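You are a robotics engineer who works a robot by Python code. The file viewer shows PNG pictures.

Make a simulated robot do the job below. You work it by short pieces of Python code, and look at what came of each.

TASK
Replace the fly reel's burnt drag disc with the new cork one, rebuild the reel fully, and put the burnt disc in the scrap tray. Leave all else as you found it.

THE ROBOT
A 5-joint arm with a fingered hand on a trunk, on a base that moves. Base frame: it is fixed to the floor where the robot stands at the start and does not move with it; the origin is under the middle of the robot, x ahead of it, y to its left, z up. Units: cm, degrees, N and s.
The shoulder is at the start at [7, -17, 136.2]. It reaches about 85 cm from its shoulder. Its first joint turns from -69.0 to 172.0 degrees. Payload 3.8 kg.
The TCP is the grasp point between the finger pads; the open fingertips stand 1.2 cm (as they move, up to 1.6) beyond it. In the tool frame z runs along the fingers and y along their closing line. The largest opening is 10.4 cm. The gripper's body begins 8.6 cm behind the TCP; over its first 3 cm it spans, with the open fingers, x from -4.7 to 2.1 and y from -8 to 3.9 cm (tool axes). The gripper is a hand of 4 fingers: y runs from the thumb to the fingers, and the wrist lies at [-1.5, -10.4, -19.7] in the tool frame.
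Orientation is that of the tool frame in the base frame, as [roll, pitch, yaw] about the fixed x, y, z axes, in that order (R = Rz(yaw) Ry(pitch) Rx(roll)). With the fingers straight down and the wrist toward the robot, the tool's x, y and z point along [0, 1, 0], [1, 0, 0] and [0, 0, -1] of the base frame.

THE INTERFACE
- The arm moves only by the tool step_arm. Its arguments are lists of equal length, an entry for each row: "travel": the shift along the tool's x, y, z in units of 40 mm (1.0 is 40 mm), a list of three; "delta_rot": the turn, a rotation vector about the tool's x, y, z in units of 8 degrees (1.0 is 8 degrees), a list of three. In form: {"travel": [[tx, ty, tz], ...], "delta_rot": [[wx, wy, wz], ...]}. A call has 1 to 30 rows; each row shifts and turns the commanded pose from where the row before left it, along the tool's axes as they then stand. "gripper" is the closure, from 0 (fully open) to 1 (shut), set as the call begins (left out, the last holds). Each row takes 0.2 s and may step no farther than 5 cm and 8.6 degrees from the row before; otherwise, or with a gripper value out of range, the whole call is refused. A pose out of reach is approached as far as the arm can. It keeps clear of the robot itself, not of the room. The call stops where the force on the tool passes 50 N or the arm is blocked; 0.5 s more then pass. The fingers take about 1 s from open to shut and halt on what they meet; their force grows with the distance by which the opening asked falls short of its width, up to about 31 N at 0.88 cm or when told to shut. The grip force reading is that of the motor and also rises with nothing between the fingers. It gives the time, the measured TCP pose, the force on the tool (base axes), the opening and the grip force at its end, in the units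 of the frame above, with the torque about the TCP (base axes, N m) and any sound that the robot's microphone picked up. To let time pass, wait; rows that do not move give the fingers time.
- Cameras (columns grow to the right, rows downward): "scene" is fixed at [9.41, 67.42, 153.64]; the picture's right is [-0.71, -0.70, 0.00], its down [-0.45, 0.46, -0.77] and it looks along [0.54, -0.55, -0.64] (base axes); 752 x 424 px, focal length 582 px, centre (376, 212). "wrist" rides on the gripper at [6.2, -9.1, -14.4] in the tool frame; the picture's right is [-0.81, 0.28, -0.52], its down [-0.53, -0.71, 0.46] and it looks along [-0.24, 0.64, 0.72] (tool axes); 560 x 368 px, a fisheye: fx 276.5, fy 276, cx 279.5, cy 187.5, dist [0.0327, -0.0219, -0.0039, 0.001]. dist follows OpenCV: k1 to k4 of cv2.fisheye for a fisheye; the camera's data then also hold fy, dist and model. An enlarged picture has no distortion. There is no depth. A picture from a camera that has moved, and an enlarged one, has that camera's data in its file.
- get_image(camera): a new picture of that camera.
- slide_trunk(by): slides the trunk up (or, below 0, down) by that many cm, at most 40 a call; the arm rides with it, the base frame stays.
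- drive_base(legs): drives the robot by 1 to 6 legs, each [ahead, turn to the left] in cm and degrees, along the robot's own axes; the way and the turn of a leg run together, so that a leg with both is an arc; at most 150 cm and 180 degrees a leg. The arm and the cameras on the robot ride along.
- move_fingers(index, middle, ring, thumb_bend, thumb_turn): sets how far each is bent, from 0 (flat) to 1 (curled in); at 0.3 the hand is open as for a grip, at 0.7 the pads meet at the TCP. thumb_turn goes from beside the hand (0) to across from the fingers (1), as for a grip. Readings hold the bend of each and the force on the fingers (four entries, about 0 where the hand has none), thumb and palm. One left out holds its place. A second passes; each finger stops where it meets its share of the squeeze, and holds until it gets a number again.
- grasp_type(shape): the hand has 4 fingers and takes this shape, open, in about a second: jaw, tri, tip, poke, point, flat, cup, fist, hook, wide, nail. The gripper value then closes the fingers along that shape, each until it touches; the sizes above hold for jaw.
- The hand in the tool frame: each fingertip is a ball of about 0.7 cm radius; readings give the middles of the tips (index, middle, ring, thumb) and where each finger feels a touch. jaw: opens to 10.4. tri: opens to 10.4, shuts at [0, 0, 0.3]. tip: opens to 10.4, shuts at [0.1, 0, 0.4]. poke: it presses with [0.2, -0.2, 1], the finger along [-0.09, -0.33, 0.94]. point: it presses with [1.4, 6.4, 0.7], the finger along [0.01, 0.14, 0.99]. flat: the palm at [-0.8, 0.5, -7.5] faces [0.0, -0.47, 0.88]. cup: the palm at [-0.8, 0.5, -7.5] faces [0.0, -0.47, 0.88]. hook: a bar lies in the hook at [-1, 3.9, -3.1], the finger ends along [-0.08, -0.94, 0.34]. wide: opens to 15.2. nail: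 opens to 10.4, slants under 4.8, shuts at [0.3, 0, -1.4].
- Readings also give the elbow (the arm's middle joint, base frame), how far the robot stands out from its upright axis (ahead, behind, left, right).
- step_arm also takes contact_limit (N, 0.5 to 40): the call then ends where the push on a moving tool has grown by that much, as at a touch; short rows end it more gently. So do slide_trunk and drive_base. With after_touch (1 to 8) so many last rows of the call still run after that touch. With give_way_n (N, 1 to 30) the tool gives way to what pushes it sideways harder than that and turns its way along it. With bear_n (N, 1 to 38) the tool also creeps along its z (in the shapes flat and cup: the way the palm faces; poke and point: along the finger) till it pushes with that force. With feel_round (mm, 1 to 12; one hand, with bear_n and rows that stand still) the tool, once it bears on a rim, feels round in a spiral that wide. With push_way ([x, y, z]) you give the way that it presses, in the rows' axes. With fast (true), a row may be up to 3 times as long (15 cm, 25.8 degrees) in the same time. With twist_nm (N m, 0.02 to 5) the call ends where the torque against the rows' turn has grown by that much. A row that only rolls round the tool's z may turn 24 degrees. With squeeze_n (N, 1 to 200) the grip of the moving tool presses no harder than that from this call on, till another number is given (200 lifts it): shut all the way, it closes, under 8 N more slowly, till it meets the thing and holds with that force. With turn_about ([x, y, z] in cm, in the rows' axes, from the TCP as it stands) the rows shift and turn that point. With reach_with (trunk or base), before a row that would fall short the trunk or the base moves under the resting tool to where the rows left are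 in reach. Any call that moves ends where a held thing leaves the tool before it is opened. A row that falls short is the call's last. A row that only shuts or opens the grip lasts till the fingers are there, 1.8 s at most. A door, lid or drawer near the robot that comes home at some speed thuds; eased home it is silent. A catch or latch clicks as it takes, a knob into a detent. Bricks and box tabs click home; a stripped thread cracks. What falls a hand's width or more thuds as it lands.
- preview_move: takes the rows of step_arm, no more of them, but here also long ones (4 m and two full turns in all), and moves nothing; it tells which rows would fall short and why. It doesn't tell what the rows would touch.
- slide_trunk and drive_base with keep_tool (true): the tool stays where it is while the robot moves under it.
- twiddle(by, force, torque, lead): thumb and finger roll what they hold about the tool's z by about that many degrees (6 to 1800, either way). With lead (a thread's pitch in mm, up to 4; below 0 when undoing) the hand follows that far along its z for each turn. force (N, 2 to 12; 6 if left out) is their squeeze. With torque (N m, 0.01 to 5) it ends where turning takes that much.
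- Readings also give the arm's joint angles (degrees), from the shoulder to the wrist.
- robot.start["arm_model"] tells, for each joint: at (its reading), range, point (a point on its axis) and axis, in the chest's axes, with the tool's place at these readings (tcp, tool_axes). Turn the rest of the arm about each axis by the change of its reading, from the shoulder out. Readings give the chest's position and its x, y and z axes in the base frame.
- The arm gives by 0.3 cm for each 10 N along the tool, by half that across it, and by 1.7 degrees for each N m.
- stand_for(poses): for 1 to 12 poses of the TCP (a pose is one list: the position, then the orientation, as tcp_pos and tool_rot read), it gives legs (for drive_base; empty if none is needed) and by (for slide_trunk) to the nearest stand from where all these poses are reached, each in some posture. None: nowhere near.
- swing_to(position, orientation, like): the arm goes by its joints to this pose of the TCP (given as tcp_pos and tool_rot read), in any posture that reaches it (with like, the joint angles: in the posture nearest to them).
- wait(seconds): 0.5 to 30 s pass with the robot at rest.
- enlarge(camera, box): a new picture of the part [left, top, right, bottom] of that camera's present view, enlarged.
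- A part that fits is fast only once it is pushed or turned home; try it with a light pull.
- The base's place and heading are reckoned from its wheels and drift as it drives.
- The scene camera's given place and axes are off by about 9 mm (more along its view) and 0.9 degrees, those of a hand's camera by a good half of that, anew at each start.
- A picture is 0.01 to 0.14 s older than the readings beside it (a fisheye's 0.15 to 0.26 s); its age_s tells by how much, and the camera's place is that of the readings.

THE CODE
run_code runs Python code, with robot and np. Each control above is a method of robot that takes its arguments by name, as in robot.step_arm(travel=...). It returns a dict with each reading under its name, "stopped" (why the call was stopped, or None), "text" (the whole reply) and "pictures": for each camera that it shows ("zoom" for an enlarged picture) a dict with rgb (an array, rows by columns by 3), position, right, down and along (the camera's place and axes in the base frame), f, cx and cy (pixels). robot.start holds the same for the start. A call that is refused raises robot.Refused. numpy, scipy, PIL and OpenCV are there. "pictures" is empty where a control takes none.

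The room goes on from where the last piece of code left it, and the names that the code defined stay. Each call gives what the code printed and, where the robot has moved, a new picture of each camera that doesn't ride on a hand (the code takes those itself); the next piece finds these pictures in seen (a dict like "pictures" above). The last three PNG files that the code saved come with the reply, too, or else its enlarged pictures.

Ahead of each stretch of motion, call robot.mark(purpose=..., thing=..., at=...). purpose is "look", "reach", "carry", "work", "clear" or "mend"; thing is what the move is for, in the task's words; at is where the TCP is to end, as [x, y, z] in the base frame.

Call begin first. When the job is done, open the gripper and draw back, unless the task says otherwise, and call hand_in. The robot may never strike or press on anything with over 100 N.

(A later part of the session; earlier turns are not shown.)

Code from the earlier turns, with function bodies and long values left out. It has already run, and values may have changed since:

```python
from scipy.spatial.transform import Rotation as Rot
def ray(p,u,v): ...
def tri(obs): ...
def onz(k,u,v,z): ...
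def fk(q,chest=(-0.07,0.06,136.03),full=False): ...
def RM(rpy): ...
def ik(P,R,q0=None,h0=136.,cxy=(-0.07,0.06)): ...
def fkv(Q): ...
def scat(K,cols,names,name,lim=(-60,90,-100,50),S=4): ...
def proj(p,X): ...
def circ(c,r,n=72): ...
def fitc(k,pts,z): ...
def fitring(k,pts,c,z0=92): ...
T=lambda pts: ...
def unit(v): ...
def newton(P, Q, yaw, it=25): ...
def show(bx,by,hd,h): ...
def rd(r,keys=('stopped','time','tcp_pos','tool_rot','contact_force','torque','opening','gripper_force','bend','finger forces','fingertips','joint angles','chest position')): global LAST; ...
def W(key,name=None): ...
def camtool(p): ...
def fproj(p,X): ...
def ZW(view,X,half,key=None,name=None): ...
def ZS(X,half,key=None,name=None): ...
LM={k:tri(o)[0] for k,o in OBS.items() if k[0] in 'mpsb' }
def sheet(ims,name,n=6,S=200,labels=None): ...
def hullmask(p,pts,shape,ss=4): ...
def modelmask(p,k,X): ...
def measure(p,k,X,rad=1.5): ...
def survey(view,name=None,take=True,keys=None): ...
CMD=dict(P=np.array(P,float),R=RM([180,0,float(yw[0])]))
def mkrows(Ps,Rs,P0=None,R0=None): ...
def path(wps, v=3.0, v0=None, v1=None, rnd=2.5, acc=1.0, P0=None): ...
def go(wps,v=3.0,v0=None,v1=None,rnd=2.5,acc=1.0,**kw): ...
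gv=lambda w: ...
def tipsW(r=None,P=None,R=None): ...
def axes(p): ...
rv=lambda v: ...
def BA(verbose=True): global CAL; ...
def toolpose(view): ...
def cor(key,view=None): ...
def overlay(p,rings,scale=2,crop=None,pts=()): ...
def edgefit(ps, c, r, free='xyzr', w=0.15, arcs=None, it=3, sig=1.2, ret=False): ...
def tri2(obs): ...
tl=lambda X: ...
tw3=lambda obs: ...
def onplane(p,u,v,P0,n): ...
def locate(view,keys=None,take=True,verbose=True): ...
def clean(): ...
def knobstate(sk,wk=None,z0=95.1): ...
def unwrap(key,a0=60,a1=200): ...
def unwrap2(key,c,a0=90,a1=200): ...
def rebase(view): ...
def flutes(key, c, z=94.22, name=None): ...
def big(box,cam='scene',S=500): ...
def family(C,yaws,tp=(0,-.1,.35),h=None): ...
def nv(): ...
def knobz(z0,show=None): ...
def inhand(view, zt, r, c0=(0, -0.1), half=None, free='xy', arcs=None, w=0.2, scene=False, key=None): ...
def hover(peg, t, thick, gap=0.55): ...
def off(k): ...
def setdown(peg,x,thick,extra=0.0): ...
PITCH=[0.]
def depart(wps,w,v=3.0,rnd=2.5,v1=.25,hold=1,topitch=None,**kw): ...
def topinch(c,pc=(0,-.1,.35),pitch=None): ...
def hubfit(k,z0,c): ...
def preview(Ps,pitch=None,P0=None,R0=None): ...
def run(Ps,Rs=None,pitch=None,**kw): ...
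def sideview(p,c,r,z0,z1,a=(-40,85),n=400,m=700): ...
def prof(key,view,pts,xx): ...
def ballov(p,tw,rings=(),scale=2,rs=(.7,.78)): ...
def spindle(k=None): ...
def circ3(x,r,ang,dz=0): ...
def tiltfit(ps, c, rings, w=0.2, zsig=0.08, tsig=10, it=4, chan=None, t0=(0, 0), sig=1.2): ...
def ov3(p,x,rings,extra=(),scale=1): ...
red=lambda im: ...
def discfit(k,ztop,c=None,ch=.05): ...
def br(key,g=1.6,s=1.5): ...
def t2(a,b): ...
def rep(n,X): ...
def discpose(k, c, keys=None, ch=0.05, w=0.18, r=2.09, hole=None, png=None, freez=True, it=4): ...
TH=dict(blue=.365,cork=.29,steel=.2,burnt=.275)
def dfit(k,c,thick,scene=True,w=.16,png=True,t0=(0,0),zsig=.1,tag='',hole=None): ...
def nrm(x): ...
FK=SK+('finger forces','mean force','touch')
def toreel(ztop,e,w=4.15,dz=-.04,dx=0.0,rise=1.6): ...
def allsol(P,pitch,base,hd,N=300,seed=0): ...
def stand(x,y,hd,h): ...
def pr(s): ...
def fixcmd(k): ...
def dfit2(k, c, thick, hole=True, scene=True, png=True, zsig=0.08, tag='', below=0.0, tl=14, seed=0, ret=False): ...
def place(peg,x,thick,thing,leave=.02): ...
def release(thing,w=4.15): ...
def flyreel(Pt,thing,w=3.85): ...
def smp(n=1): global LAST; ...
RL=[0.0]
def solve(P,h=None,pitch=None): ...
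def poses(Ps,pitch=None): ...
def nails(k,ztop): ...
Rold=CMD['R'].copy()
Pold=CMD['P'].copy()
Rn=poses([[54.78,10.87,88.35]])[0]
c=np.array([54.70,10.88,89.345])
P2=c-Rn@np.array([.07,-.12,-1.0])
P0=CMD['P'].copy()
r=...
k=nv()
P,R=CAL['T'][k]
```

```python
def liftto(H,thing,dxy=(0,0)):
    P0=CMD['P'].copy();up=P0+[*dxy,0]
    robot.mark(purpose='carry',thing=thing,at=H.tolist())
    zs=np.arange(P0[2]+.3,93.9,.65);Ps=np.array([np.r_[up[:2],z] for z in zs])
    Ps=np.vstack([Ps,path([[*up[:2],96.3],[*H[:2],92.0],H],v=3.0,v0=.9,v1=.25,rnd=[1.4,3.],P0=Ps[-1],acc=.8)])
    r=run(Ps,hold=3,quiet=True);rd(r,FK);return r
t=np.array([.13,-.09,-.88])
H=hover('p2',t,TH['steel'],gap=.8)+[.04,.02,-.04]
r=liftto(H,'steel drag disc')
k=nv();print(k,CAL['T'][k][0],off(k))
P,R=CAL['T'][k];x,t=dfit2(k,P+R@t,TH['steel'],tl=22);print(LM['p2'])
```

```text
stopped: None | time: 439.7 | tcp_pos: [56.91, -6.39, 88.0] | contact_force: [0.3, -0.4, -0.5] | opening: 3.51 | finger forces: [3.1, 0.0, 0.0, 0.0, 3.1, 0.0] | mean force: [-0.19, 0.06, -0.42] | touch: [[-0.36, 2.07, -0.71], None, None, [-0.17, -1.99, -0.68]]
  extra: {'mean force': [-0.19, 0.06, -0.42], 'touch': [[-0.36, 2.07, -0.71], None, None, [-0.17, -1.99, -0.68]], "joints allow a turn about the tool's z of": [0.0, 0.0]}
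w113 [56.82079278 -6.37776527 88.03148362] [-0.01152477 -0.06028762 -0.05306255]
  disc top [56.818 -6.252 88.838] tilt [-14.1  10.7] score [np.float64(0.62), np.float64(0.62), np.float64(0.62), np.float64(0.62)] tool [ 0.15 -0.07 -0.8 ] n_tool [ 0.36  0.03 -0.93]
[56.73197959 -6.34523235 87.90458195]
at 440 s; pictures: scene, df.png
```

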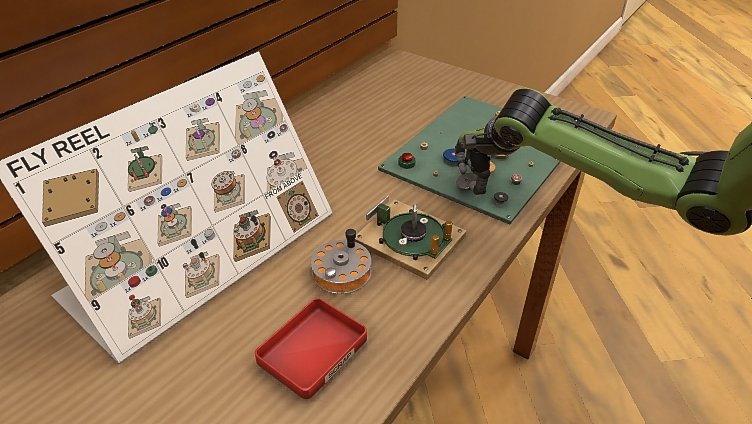

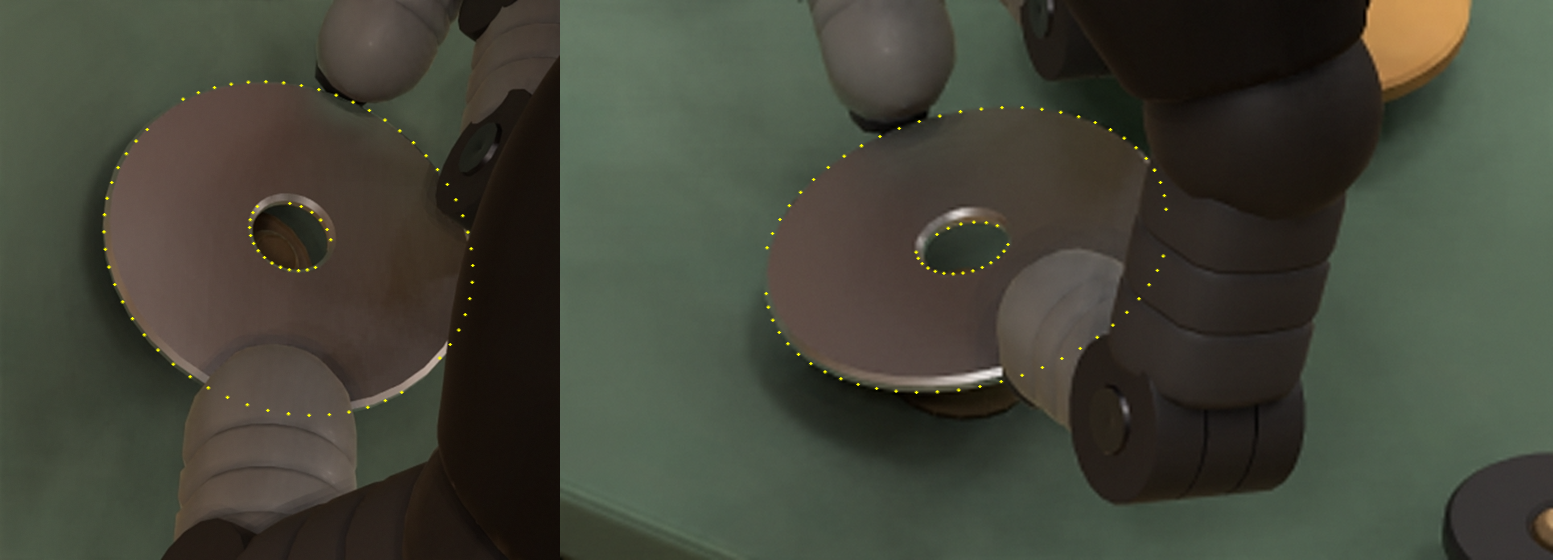

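```python
r=place('p2',x,TH['steel'],'steel drag disc',leave=-.04)
k=nv();print(k,CAL['T'][k][0],off(k))
P,R=CAL['T'][k];x,t=dfit2(k,P+R@(t+[0,0,-.07]),TH['steel'],hole=False);print(LM['p2'])
```

```text
stopped: None | time: 441.2 | tcp_pos: [56.72, -6.36, 87.23] | contact_force: [0.4, -0.5, 0.8] | opening: 3.5 | finger forces: [3.2, 0.0, 0.0, 0.0, 2.7, 0.0] | mean force: [0.31, -0.31, 0.17] | touch: [[-0.33, 2.12, -0.8], None, None, [-0.17, -2.03, -0.67]]
  extra: {'mean force': [0.31, -0.31, 0.17], 'touch': [[-0.33, 2.12, -0.8], None, None, [-0.17, -2.03, -0.67]], "joints allow a turn about the tool's z of": [0.0, 0.0]}
w114 [56.67659134 -6.4235107  87.28853104] [ 0.06898963 -0.07843028 -0.08369068]
  disc top [56.673 -6.309 88.182] tilt [-2.   2.6] score [np.float64(0.73), np.float64(0.73), np.float64(0.73), np.float64(0.73)] tool [ 0.15 -0.06 -0.89] n_tool [ 0.11  0.02 -0.99]
[56.73197959 -6.34523235 87.90458195]
at 441 s; pictures: scene, df.png
```

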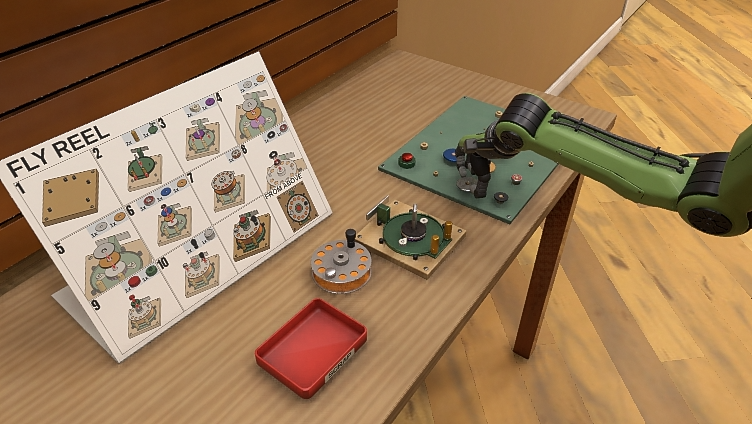

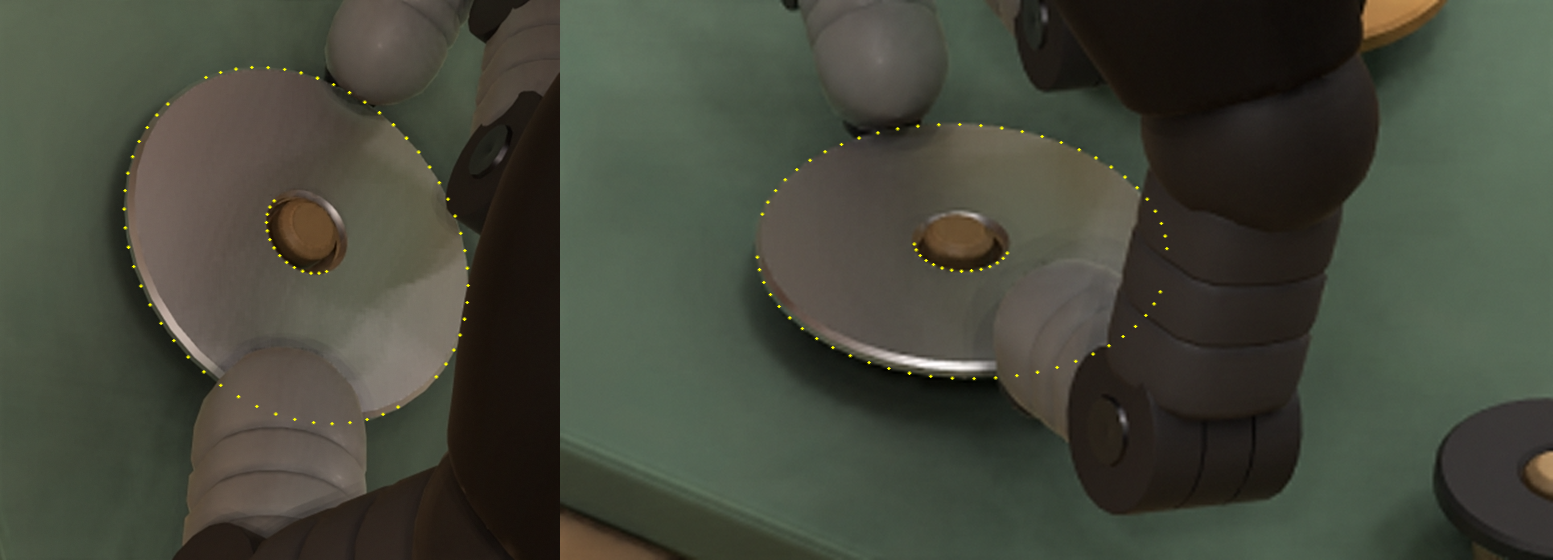

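```python
for tg in([50.3,35.3,88.3],[49.8,36.5,88.3]):
  for p in(-20,-28,-34,-40,-46):
    Q,yw,e=solve([tg],pitch=p);print(tg,p,Q.round(0),yw.round(0),e.round(2))
ZS([49.5,37.5,87.5],9,'a2','a2.png')
```

```text
[50.3, 35.3, 88.3] -20 [[ 13. -20.  84. -60.   2.]] [105.] [0.]
[50.3, 35.3, 88.3] -28 [[  9. -20.  86. -54.  14.]] [94.] [0.]
[50.3, 35.3, 88.3] -34 [[  7. -20.  87. -49.  21.]] [86.] [0.]
[50.3, 35.3, 88.3] -40 [[  4. -20.  87. -42.  28.]] [80.] [0.]
[50.3, 35.3, 88.3] -46 [[  1. -21.  87. -35.  35.]] [74.] [0.]
[49.8, 36.5, 88.3] -20 [[ 13. -21.  83. -60.  -0.]] [107.] [0.]
[49.8, 36.5, 88.3] -28 [[ 10. -21.  85. -54.  12.]] [96.] [0.]
[49.8, 36.5, 88.3] -34 [[  7. -21.  86. -48.  20.]] [88.] [0.]
[49.8, 36.5, 88.3] -40 [[  4. -22.  86. -42.  27.]] [81.] [0.]
[49.8, 36.5, 88.3] -46 [[  1. -22.  86. -34.  33.]] [75.] [0.]
at 441 s; pictures: a2.png
```

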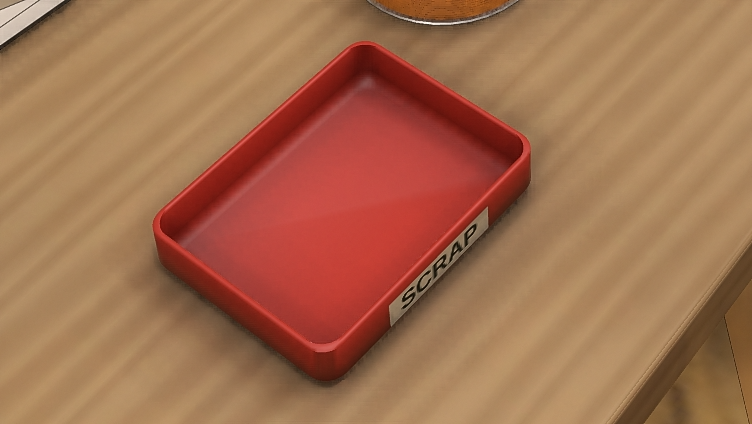

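```python
Q,yw,e=solve([[*LM['p6'][:2],87.2],[*LM['p6'][:2],92]],pitch=-3.9);print(Q.round(0),yw,e)
release('steel drag disc',4.2)
SP=np.array([54.70,10.87])
P0=CMD['P'].copy();PITCH[0]=-3.9
Pt=topinch([*SP,89.145],[.07,-.11,-.985])+[.035,.0,-.02];print(Pt)
r=flyreel(Pt,'burnt drag disc',3.8)
k=nv();print(k,CAL['T'][k][0],off(k),Rot.from_matrix(CAL['T'][k][1]).as_euler('xyz',degrees=True).round(2));nails(k,89.145)
x,t=dfit2(k,[*SP,89.13],.275,below=.48,hole=False,tl=2,zsig=.05)
```

```text
[[ 46.  22.  28. -41.  32.]
 [ 41.  23.  45. -56.  36.]] [60.06739614 57.13343244] [6.69976276e-14 1.59766130e-14]
[54.84494384 10.86547961 88.13751992]
stopped: None | time: 446.1 | tcp_pos: [54.91, 10.89, 88.22] | contact_force: [0.4, -0.1, 0.2] | opening: 3.83 | finger forces: [0.0, 0.0, 0.0, 0.0, 0.0, 0.0] | mean force: [0.25, 0.04, -0.38]
  extra: {'mean force': [0.25, 0.04, -0.38], "joints allow a turn about the tool's z of": [0.0, 0.0]}
w115 [54.84355039 10.87691708 88.16084701] [ 0.00139345 -0.01143747 -0.0233271 ] [-179.95   -3.88   89.13]
  bite index 0.226 thumb 0.308 spindle in tool [ 0.06 -0.14 -0.98]
  disc top [54.691 10.962 89.152] tilt [0.4 0. ] score [np.float64(0.68), np.float64(0.68), np.float64(0.68), np.float64(0.68)] tool [ 0.15 -0.15 -0.98] n_tool [ 0.06 -0.   -1.  ]
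at 446 s; pictures: scene, df.png
```

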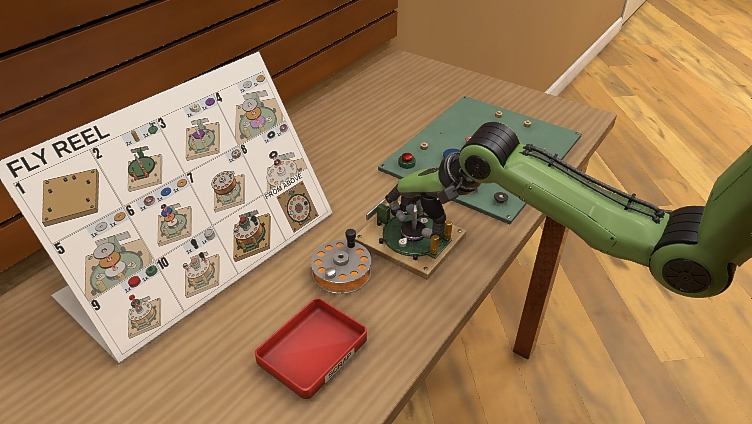

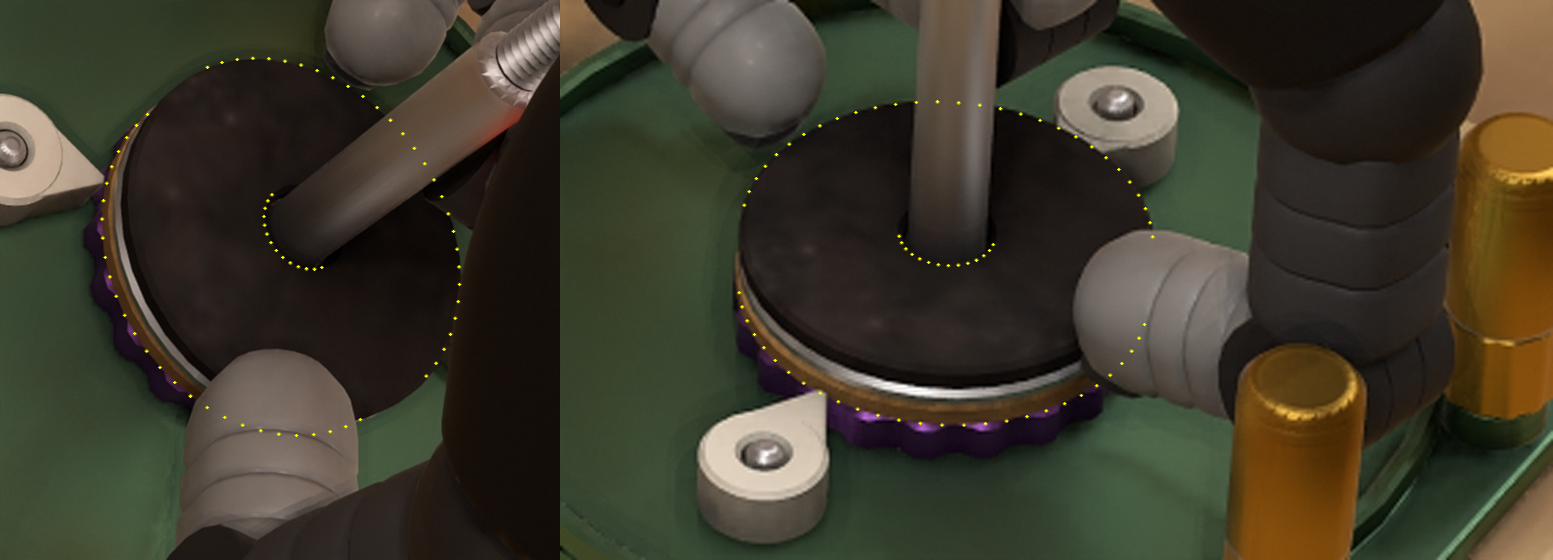

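```python
def pinch(thing,d=(0,0,0),sq=1.1,w=3.2,hold=4):
    P2=CMD['P']+np.array(d,float);robot.mark(purpose='reach',thing=thing,at=P2.tolist())
    r=run([P2],hold=hold,gripper=gv(w),squeeze_n=sq,quiet=True);rd(r,FK+('gripper_force',))
    return (not r['stopped']) and min(r['finger forces'][0],r['finger forces'][4])>.55
def lift1(thing,sq=2.3,h=1.1):
    P0=CMD['P'].copy();robot.mark(purpose='carry',thing=thing,at=(P0+[0,0,h]).tolist())
    r=run([P0+[0,0,d] for d in(.12,.3)],quiet=True)
    if not r['stopped']: r=run([P0+[0,0,d] for d in np.linspace(.3,h,5)[1:]],hold=3,squeeze_n=sq,quiet=True)
    rd(r,FK+('gripper_force',));return r
ok=pinch('burnt drag disc',[-.03,.025,-.01])
if ok: r=lift1('burnt drag disc')
k=nv();print(k,CAL['T'][k][0],off(k))
P,R=CAL['T'][k];x,t=dfit2(k,P+R@np.array([.1,-.13,-.93]),TH['burnt'],hole=False)
```

```text
stopped: None | time: 447.9 | tcp_pos: [54.91, 10.88, 88.25] | contact_force: [0.2, -0.5, 1.2] | opening: 3.6 | finger forces: [1.0, 0.0, 0.1, 0.0, 0.9, 0.0] | mean force: [-0.22, -0.2, 0.61] | touch: [[-0.28, 2.1, -0.75], None, None, [-0.18, -2.01, -0.76]] | gripper_force: 0.9
  extra: {'mean force': [-0.22, -0.2, 0.61], 'touch': [[-0.28, 2.1, -0.75], None, None, [-0.18, -2.01, -0.76]], "joints allow a turn about the tool's z of": [0.0, 0.0]}
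stopped: None | time: 450.1 | tcp_pos: [54.78, 10.8, 89.25] | contact_force: [-0.1, 0.8, -0.1] | opening: 3.58 | finger forces: [2.0, 0.0, 0.0, 0.0, 2.1, 0.1] | mean force: [-0.08, -0.33, 0.17] | touch: [[-0.28, 2.1, -0.78], None, None, [-0.23, -2.04, -0.62]] | gripper_force: 2.1
  extra: {'mean force': [-0.08, -0.33, 0.17], 'touch': [[-0.28, 2.1, -0.78], None, None, [-0.23, -2.04, -0.62]], "joints allow a turn about the tool's z of": [0.0, 0.0]}
w116 [54.79273199 10.88320967 89.20159791] [0.02221185 0.00726994 0.025922  ]
  disc top [54.717 10.991 90.167] tilt [-2.7  1.4] score [np.float64(0.7), np.float64(0.7), np.float64(0.7), np.float64(0.7)] tool [ 0.17 -0.08 -0.96] n_tool [ 0.12  0.02 -0.99]
at 450 s; pictures: scene, df.png
```

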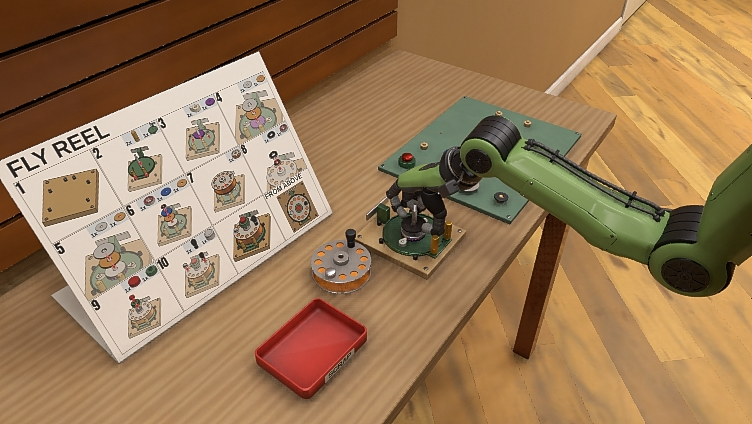

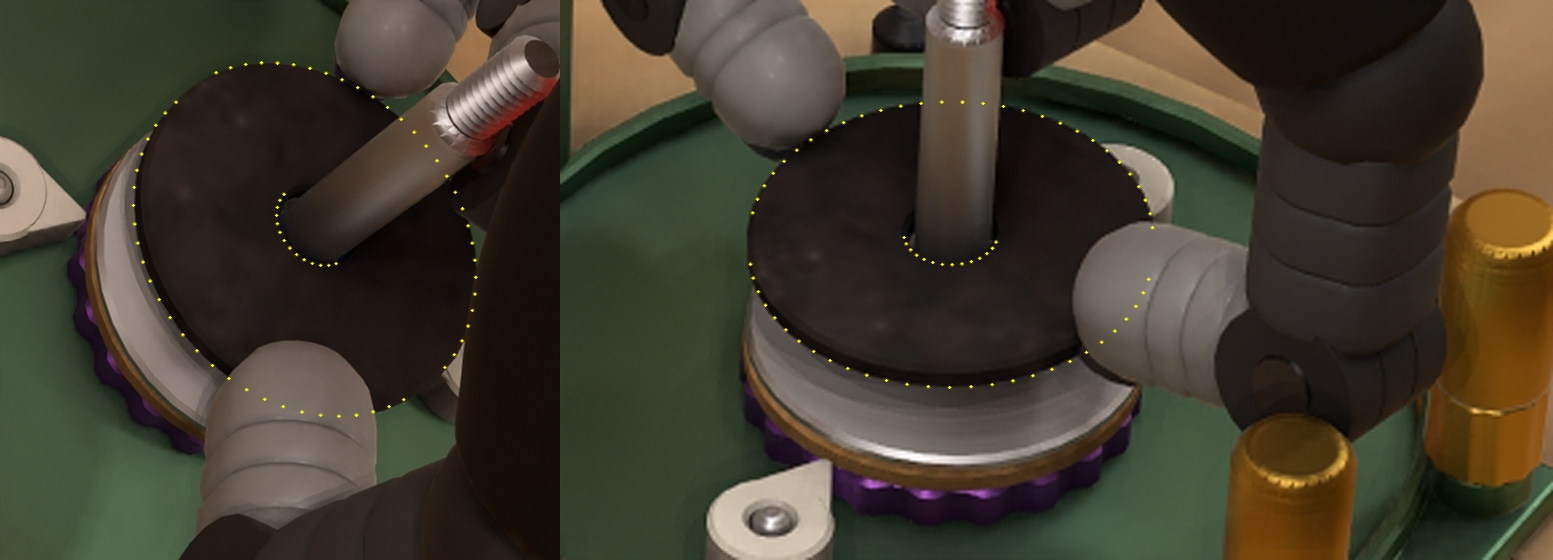

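```python
t=np.array([.12,-.1,-.91])
H=hover('p6',t,TH['burnt'],gap=.75)+[.03,0,-.04]
r=liftto(H,'burnt drag disc')
k=nv();print(k,CAL['T'][k][0],off(k))
P,R=CAL['T'][k];x,t=dfit2(k,P+R@t,TH['burnt'],tl=18);print(LM['p6'])
```

```text
stopped: None | time: 455.6 | tcp_pos: [71.29, -10.97, 88.1] | contact_force: [0.5, 0.1, -0.2] | opening: 3.57 | finger forces: [1.7, 0.1, 0.0, 0.0, 1.8, 0.1] | mean force: [0.24, 0.02, 0.05] | touch: [[-0.32, 2.07, -0.71], None, None, [-0.2, -2.03, -0.69]]
  extra: {'mean force': [0.24, 0.02, 0.05], 'touch': [[-0.32, 2.07, -0.71], None, None, [-0.2, -2.03, -0.69]], "joints allow a turn about the tool's z of": [0.0, 0.0]}
w117 [ 71.23263477 -10.85733785  88.05999767] [ 0.07533105 -0.0569335  -0.08665818]
  disc top [ 71.288 -10.767  88.875] tilt [-7.9  6.5] score [np.float64(0.72), np.float64(0.72), np.float64(0.72), np.float64(0.72)] tool [ 0.16  0.   -0.81] n_tool [ 0.24  0.03 -0.97]
[ 71.22128359 -10.81361735  87.90439402]
at 456 s; pictures: scene, df.png
```

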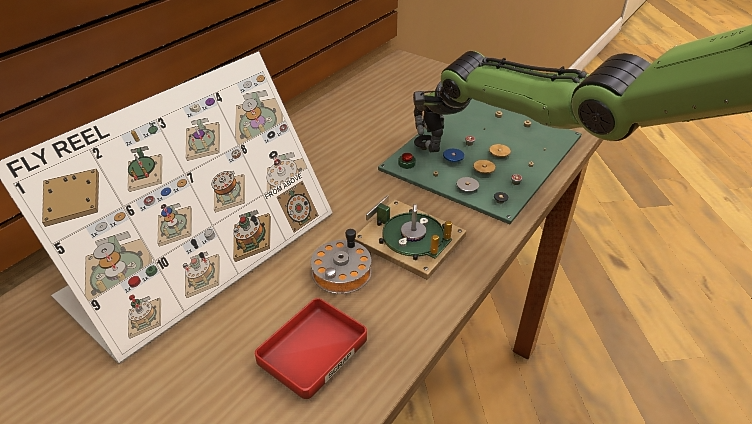

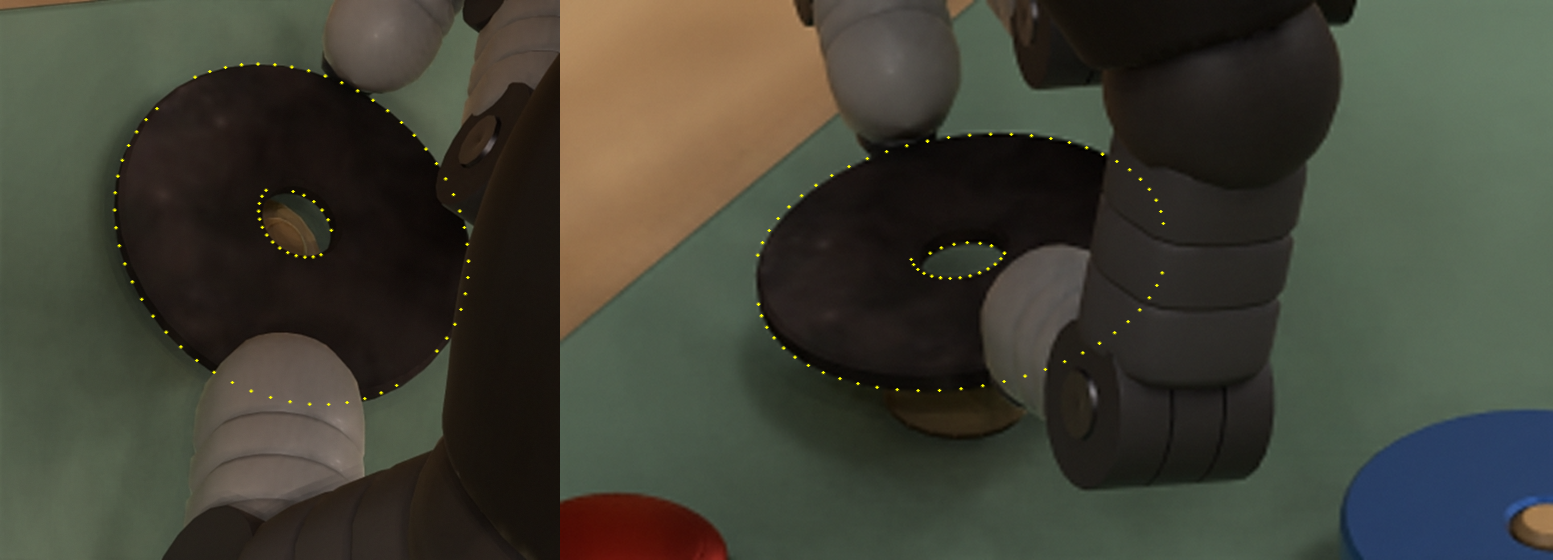

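```python
r=place('p6',x,TH['burnt'],'burnt drag disc',leave=-.02)
k=nv();print(k,CAL['T'][k][0],off(k))
P,R=CAL['T'][k];x,t=dfit2(k,P+R@(t+[0,0,-.07]),TH['burnt'],hole=False);print(LM['p6'])
print('spindle',spindle(),LM['new'])
ZS([*SP,90.5],4.5,'a2','a2.png')
ZS([58,-14,88],9,'a3','a3.png')
```

```text
stopped: None | time: 457.1 | tcp_pos: [71.3, -10.9, 87.47] | contact_force: [0.2, -0.3, 0.2] | opening: 3.57 | finger forces: [1.9, 0.1, 0.0, 0.0, 1.9, 0.0] | mean force: [0.12, 0.14, -0.35] | touch: [[-0.32, 2.06, -0.75], None, None, [-0.22, -1.97, -0.82]]
  extra: {'mean force': [0.12, 0.14, -0.35], 'touch': [[-0.32, 2.06, -0.75], None, None, [-0.22, -1.97, -0.82]], "joints allow a turn about the tool's z of": [0.0, 0.0]}
w118 [ 71.18325073 -10.92500778  87.42614904] [ 0.0766472  -0.0135759  -0.16845864]
  disc top [ 71.254 -10.873  88.253] tilt [-1.5  2.5] score [np.float64(0.72), np.float64(0.72), np.float64(0.72), np.float64(0.72)] tool [ 0.13  0.03 -0.82] n_tool [ 0.11  0.02 -0.99]
[ 71.22128359 -10.81361735  87.90439402]
spindle scene [54.751 10.91 ] (84, 0.81)
Traceback (most recent call last):
  File "code164", line 4, in <module>
    print('spindle',spindle(),LM['new'])
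                              ~~^^^^^^^
KeyError: 'new'
at 457 s; pictures: scene, df.png
```

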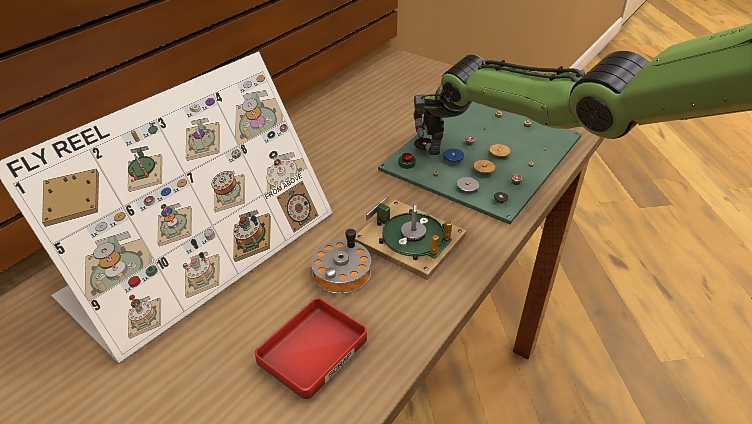

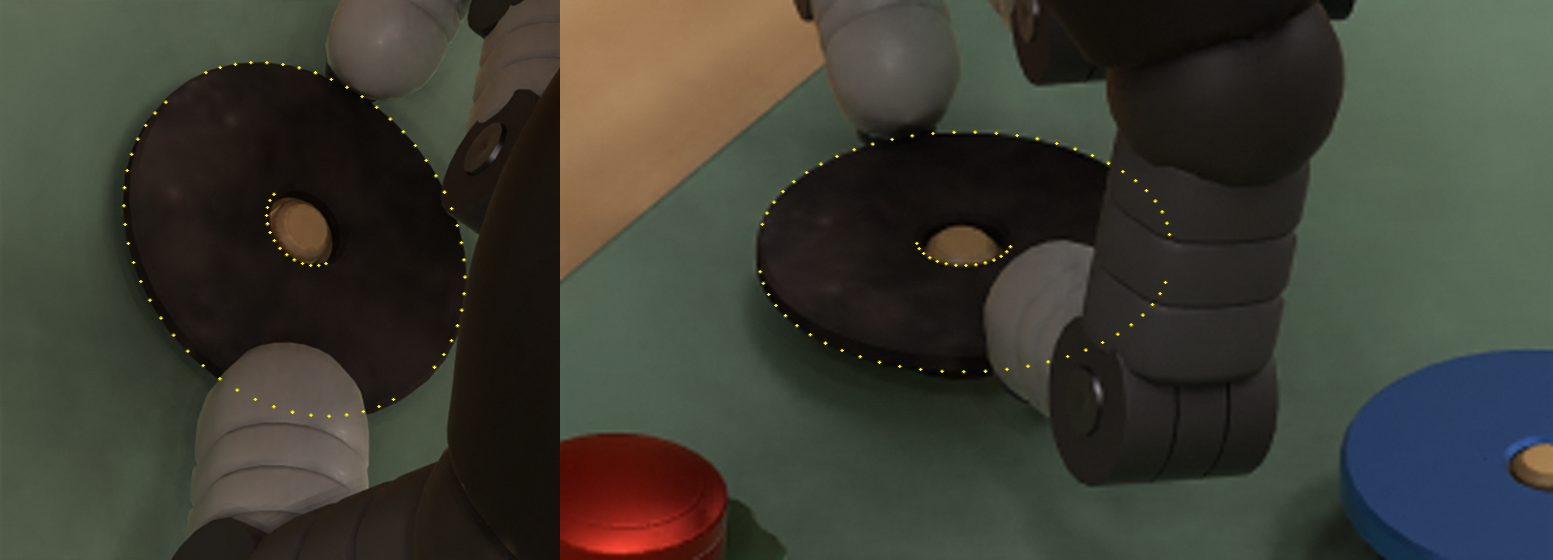

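```python
def scenedisc(c,thick,key,below=0.):
    ZS(c,2.9,key);rings=[(2.075,-.025,[(105,255)],1),(2.075,-thick-below+.025,[(-72,72)],1)]
    x,q=tiltfit([cor(key)],c,rings,w=.2,zsig=.002,tsig=.1);print('  scene disc',x[:3],q);return x[:3]
cn=scenedisc([58.95,-19.73,88.195],.29,'s_new2')
c4=scenedisc([*LM['p4'][:2],88.195],.29,'s_c4');c2=scenedisc([*LM['p2'][:2],88.105],.2,'s_c2');c5=scenedisc([*LM['p5'][:2],88.27],.365,'s_c5')
TG_=np.array([.10,-.11,-.92])
def flypeg(Pt,thing,w=4.0,hz=90.3,via=None):
    P0=CMD['P'].copy();robot.mark(purpose='reach',thing=thing,at=Pt.tolist())
    wps=[np.r_[P0[:2],max(hz,P0[2]+.3)]]+(via or [])+[np.r_[Pt[:2],hz],Pt]
    Ps=path(wps,v=3.0,v0=1.0,v1=.12,rnd=2.0,acc=.5)
    r=run(Ps,hold=3,gripper=gv(w),quiet=True);rd(r,FK);return r
release('burnt drag disc',4.4)
Pt=topinch(cn,TG_)+[.06,0,-.05];print(Pt,solve([Pt])[1])
r=flypeg(Pt,'new cork disc',4.05)
k=nv();print(k,CAL['T'][k][0],off(k))
x,t=dfit2(k,cn,.29,hole=False,tl=2,zsig=.05)
```

```text
scene disc [ 58.951 -19.715  88.195] (72, 0.88)
  scene disc [ 57.819 -13.012  88.195] (73, 0.92)
  scene disc [56.708 -6.357 88.105] (72, 0.69)
  scene disc [ 64.455 -11.879  88.27 ] (74, 0.92)
[ 59.04272399 -19.82670053  87.22032893] [34.67386654]
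stopped: None | time: 461.8 | tcp_pos: [58.97, -19.93, 87.38] | contact_force: [0.6, 0.9, -0.2] | opening: 4.15 | finger forces: [0.0, 0.0, 0.0, 0.0, 0.0, 0.0] | mean force: [-0.12, 0.1, -0.18]
  extra: {'mean force': [-0.12, 0.1, -0.18], "joints allow a turn about the tool's z of": [0.0, 0.0]}
w119 [ 58.95363498 -19.90116909  87.33528948] [ 0.089089    0.07446856 -0.11496054]
  disc top [ 58.95  -19.731  88.184] tilt [0.3 0. ] score [np.float64(0.63), np.float64(0.63), np.float64(0.63), np.float64(0.63)] tool [ 0.15 -0.14 -0.84] n_tool [ 0.07  0.01 -1.  ]
at 462 s; pictures: scene, df.png
```

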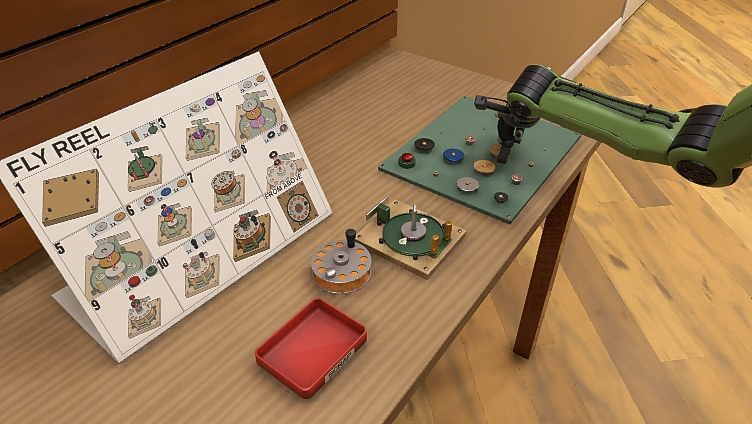

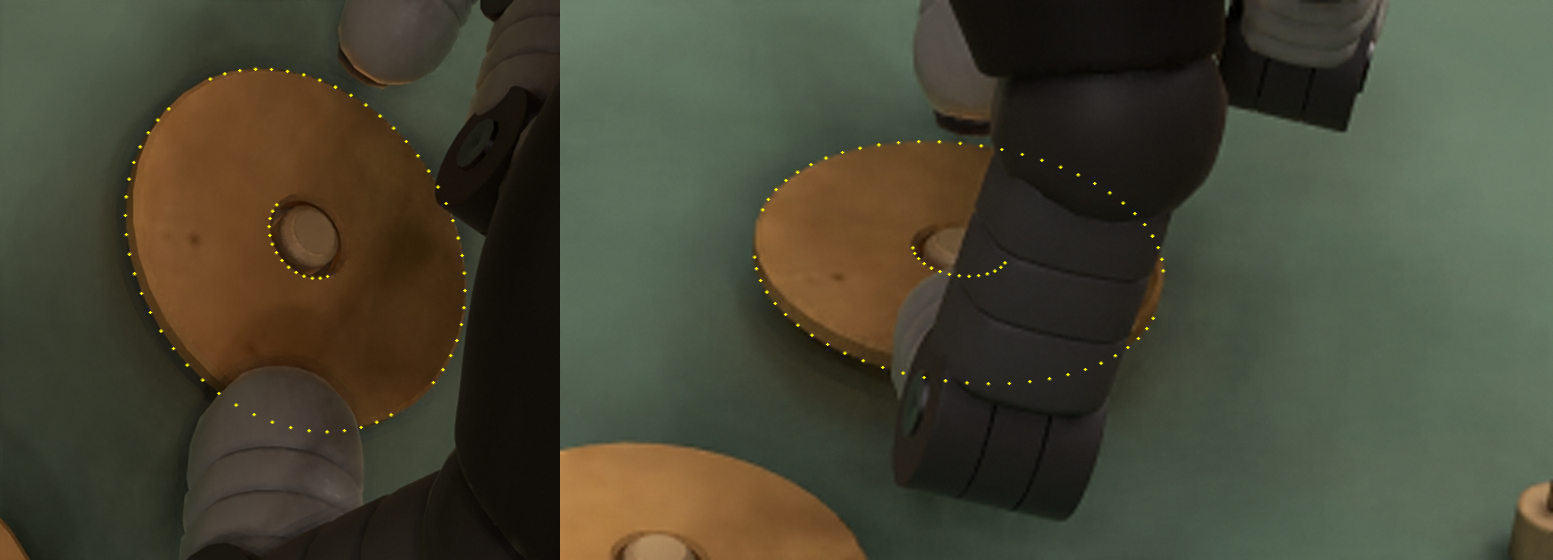

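```python
def corr(k,x,ztop,tg):
    P,R=CAL['T'][k];c=x[:3].copy();cam=P+R@CAL['mt'][0];c=c+(cam-c)*(ztop-c[2])/(cam[2]-c[2]);d=c-(P+R@tg);print('  corr',d.round(3));return d
d=corr(k,x,88.195,np.array([.09,-.11,-.93]))
r=run([CMD['P']+d],hold=1,quiet=True)
ok=pinch('new cork disc',hold=5)
k=nv();print(k,CAL['T'][k][0],off(k))
if ok:
    r=lift1('new cork disc',h=.9)
    k=nv();print(k,CAL['T'][k][0],off(k))
P,R=CAL['T'][k];x,t=dfit2(k,P+R@np.array([.1,-.12,-.92]),.29,hole=ok)
```

```text
corr [ 0.039  0.072 -0.074]
stopped: None | time: 464.7 | tcp_pos: [59.03, -19.77, 87.16] | contact_force: [0.0, 0.7, 0.5] | opening: 3.55 | finger forces: [1.1, 0.1, 0.0, 0.1, 1.1, 0.1] | mean force: [-0.15, 0.14, 0.28] | touch: [[-0.12, 2.07, -0.76], None, None, [0.03, -2.09, -1.02]] | gripper_force: 1.2
  extra: {'mean force': [-0.15, 0.14, 0.28], 'touch': [[-0.12, 2.07, -0.76], None, None, [0.03, -2.09, -1.02]], "joints allow a turn about the tool's z of": [0.0, 0.0]}
w120 [ 58.96866183 -19.74346879  87.19864547] [ 0.11305953 -0.01087388 -0.05234168]
stopped: None | time: 466.9 | tcp_pos: [59.12, -19.73, 88.13] | contact_force: [-0.1, -0.2, 1.0] | opening: 3.61 | finger forces: [2.4, 0.0, 0.0, 0.0, 2.6, 0.0] | mean force: [0.25, 0.24, -0.29] | touch: [[-0.35, 2.12, -0.76], None, None, [-0.05, -2.1, -1.03]] | gripper_force: 2.5
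  extra: {'mean force': [0.25, 0.24, -0.29], 'touch': [[-0.35, 2.12, -0.76], None, None, [-0.05, -2.1, -1.03]], "joints allow a turn about the tool's z of": [0.0, 0.0]}
w121 [ 59.05055007 -19.79944472  88.08115167] [ 0.03117129  0.04510205 -0.03484788]
  disc top [ 59.043 -19.766  89.081] tilt [2.2 3.6] score [np.float64(0.59), np.float64(0.59), np.float64(0.59), np.float64(0.59)] tool [ 0.08 -0.03 -1.  ] n_tool [ 0.1   0.07 -0.99]
at 467 s; pictures: scene, df.png
```

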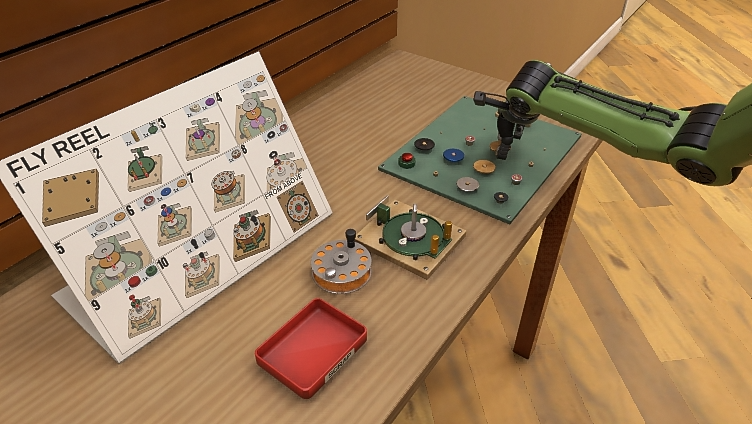

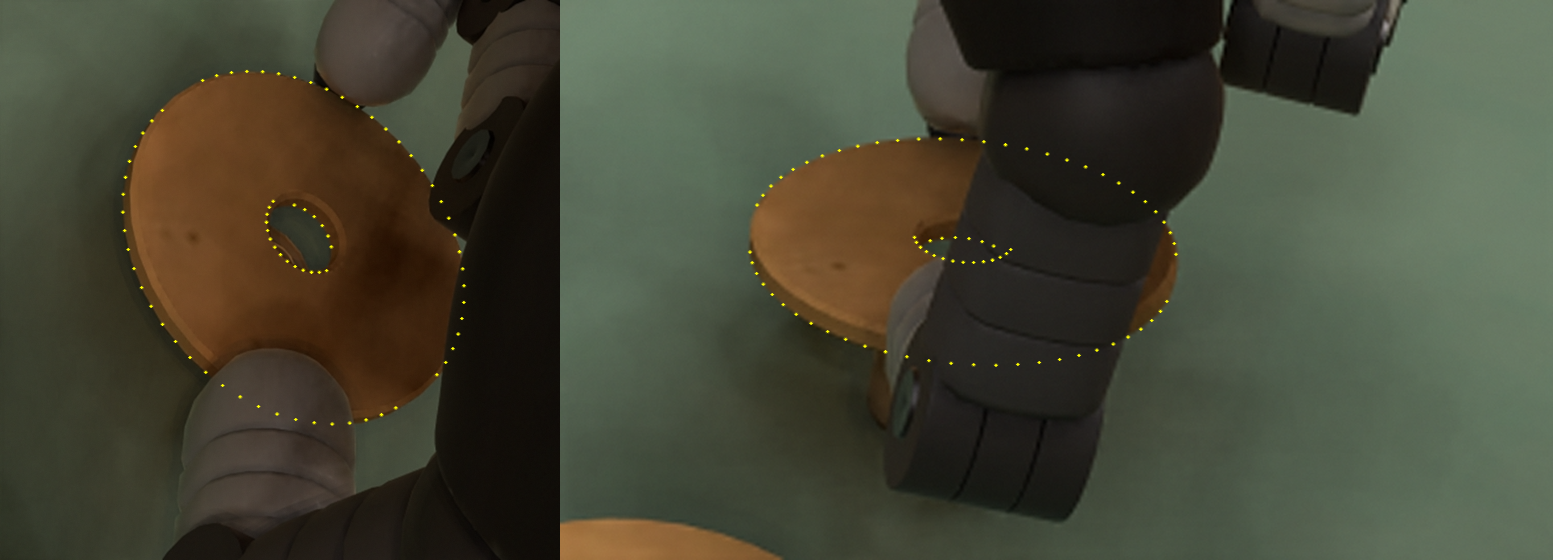

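```python
SPD=np.array([54.72,10.945]);SP=np.array([54.72,10.90])
OFFH=np.array([.03,.02,-.03])
def tospindle(t,thick,thing,gap=.5):
    H=topinch([*SPD,94.18+gap+thick],t)+OFFH;P0=CMD['P'].copy();robot.mark(purpose='carry',thing=thing,at=H.tolist())
    u=(P0-H)[:2]/np.linalg.norm((P0-H)[:2])
    Ps=path([P0+[0,0,2.2],np.r_[H[:2]+u*6,95.6],np.r_[H[:2],95.4],H],v=3.0,v0=.6,v1=.2,rnd=[1.8,3.,1.2],acc=.7)
    r=run(Ps,hold=3,quiet=True);rd(r,FK);return r
r=tospindle(t,.29,'new cork disc')
k=nv();print(k,CAL['T'][k][0],off(k))
P,R=CAL['T'][k];x,t=dfit2(k,P+R@t,.29,hole=False)
ZW(k,x[:3]-[0,0,.4],1.3,'a1','a1.png');ZS([*SP,94.2],2.0,'a2','a2.png')
```

```text
stopped: None | time: 470.6 | tcp_pos: [54.69, 10.89, 94.1] | contact_force: [-0.1, -0.4, -0.2] | opening: 3.61 | finger forces: [2.2, 0.1, 0.0, 0.0, 2.7, 0.1] | mean force: [-0.23, 0.2, -0.17] | touch: [[-0.26, 2.1, -0.77], None, None, [-0.02, -1.99, -0.97]]
  extra: {'mean force': [-0.23, 0.2, -0.17], 'touch': [[-0.26, 2.1, -0.77], None, None, [-0.02, -1.99, -0.97]], "joints allow a turn about the tool's z of": [0.0, 0.0]}
w122 [54.67525995 10.89950618 94.02708429] [ 0.10249346  0.04920344 -0.08691774]
  disc top [54.635 10.937 95.053] tilt [-2.2  4.3] score [np.float64(0.73), np.float64(0.73), np.float64(0.73), np.float64(0.73)] tool [ 0.11 -0.04 -1.02] n_tool [ 0.11  0.07 -0.99]
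at 471 s; pictures: scene, df.png, a1.png, a2.png
```

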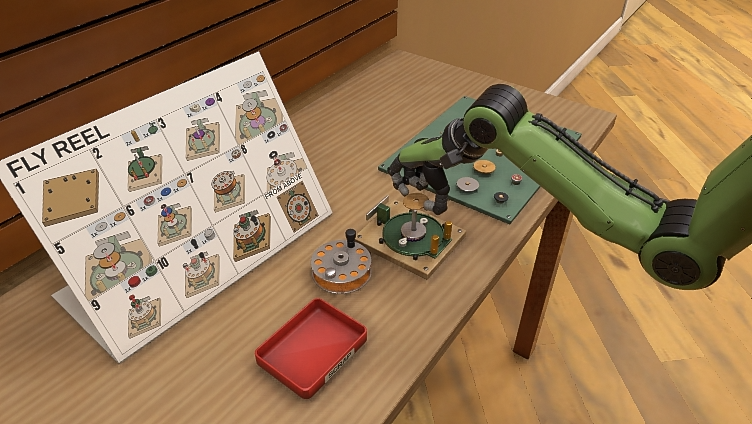

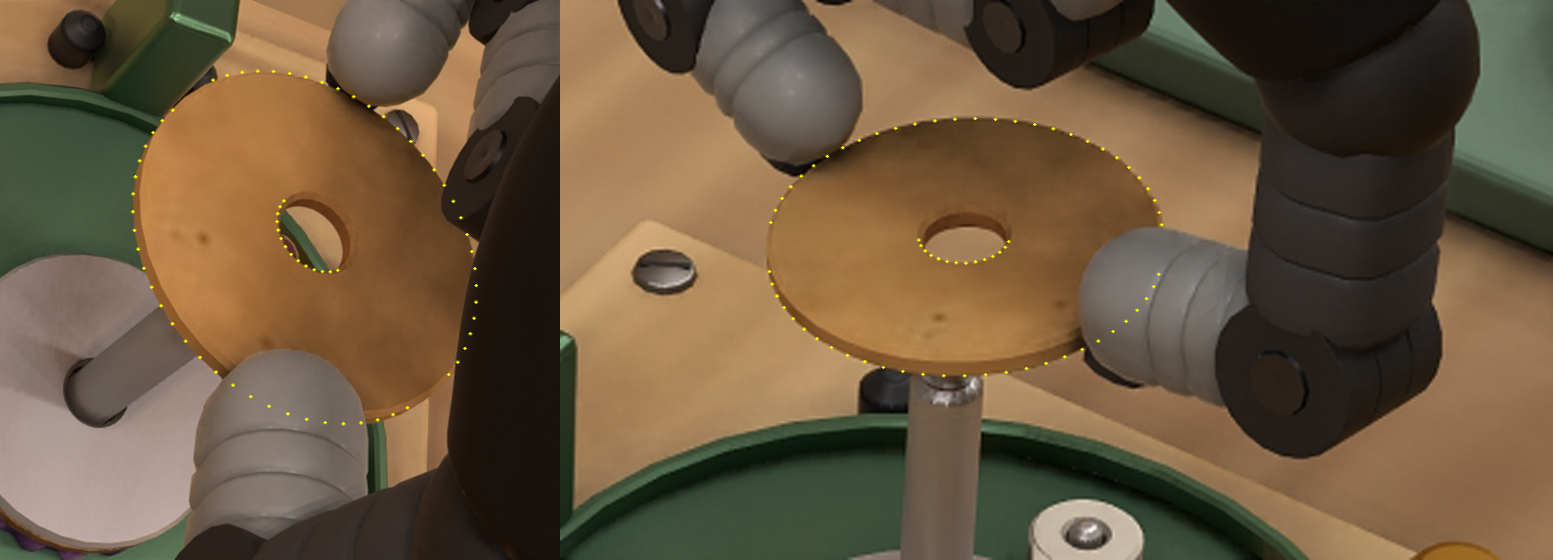

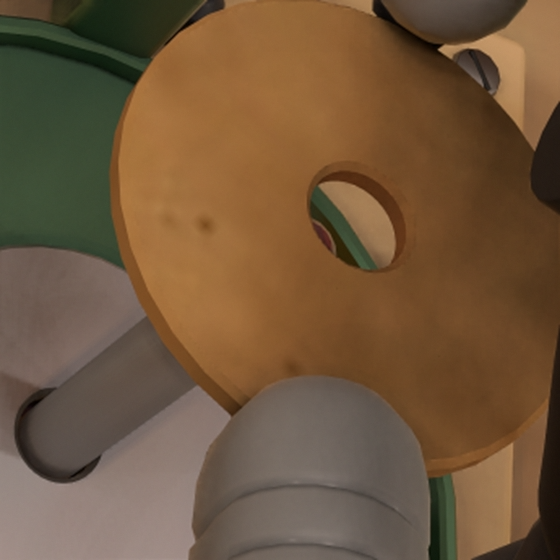

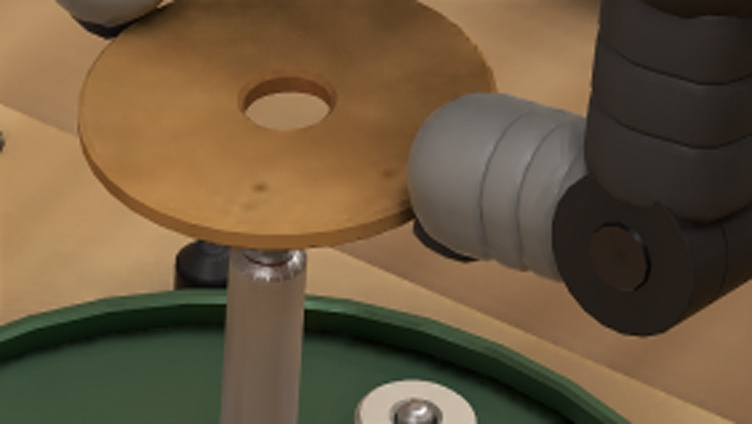

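```python
def thread(x,thick,thing,zb=93.25):
    xm=x[:3]-nrm(x)*thick*.5;d=np.r_[SPD-xm[:2],0];P1=CMD['P']+d;h=x[2]-thick-zb;print('  shift',d.round(3))
    robot.mark(purpose='carry',thing=thing,at=(P1-[0,0,h]).tolist())
    r=run([P1-[0,0,h*f] for f in(.08,.25,.5,.78,1.)],hold=3,quiet=True,contact_limit=2.0);rd(r,FK);return r
r=thread(x,.29,'new cork disc')
k=nv();print(k,CAL['T'][k][0],off(k))
P,R=CAL['T'][k];x,t=dfit2(k,P+R@t,.29,hole=False);print(spindle(k))
ZW(k,x[:3],1.1,'a1','a1.png');ZS(x[:3],1.2,'a2','a2.png')
```

```text
shift [0.096 0.013 0.   ]
stopped: None | time: 472.4 | tcp_pos: [54.85, 10.95, 92.63] | contact_force: [-0.1, -0.2, 0.8] | opening: 3.61 | finger forces: [2.2, 0.1, 0.1, 0.0, 2.7, 0.0] | mean force: [-0.25, 0.28, -0.11] | touch: [[-0.25, 2.06, -0.81], None, None, [0.08, -1.97, -0.93]]
  extra: {'mean force': [-0.25, 0.28, -0.11], 'touch': [[-0.25, 2.06, -0.81], None, None, [0.08, -1.97, -0.93]], "joints allow a turn about the tool's z of": [0.0, 0.0]}
w123 [54.7886918  10.94724473 92.55052859] [ 0.08467179  0.01446943 -0.12338507]
  disc top [54.758 10.975 93.553] tilt [-2.5  4. ] score [np.float64(0.74), np.float64(0.74), np.float64(0.74), np.float64(0.74)] tool [ 0.1  -0.03 -1.  ] n_tool [ 0.11  0.07 -0.99]
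spindle scene [54.755 10.889] (88, 0.68)
spindle wrist [54.767 10.912] (90, 0.81)
[54.767 10.912]
at 472 s; pictures: scene, df.png, a1.png, a2.png
```

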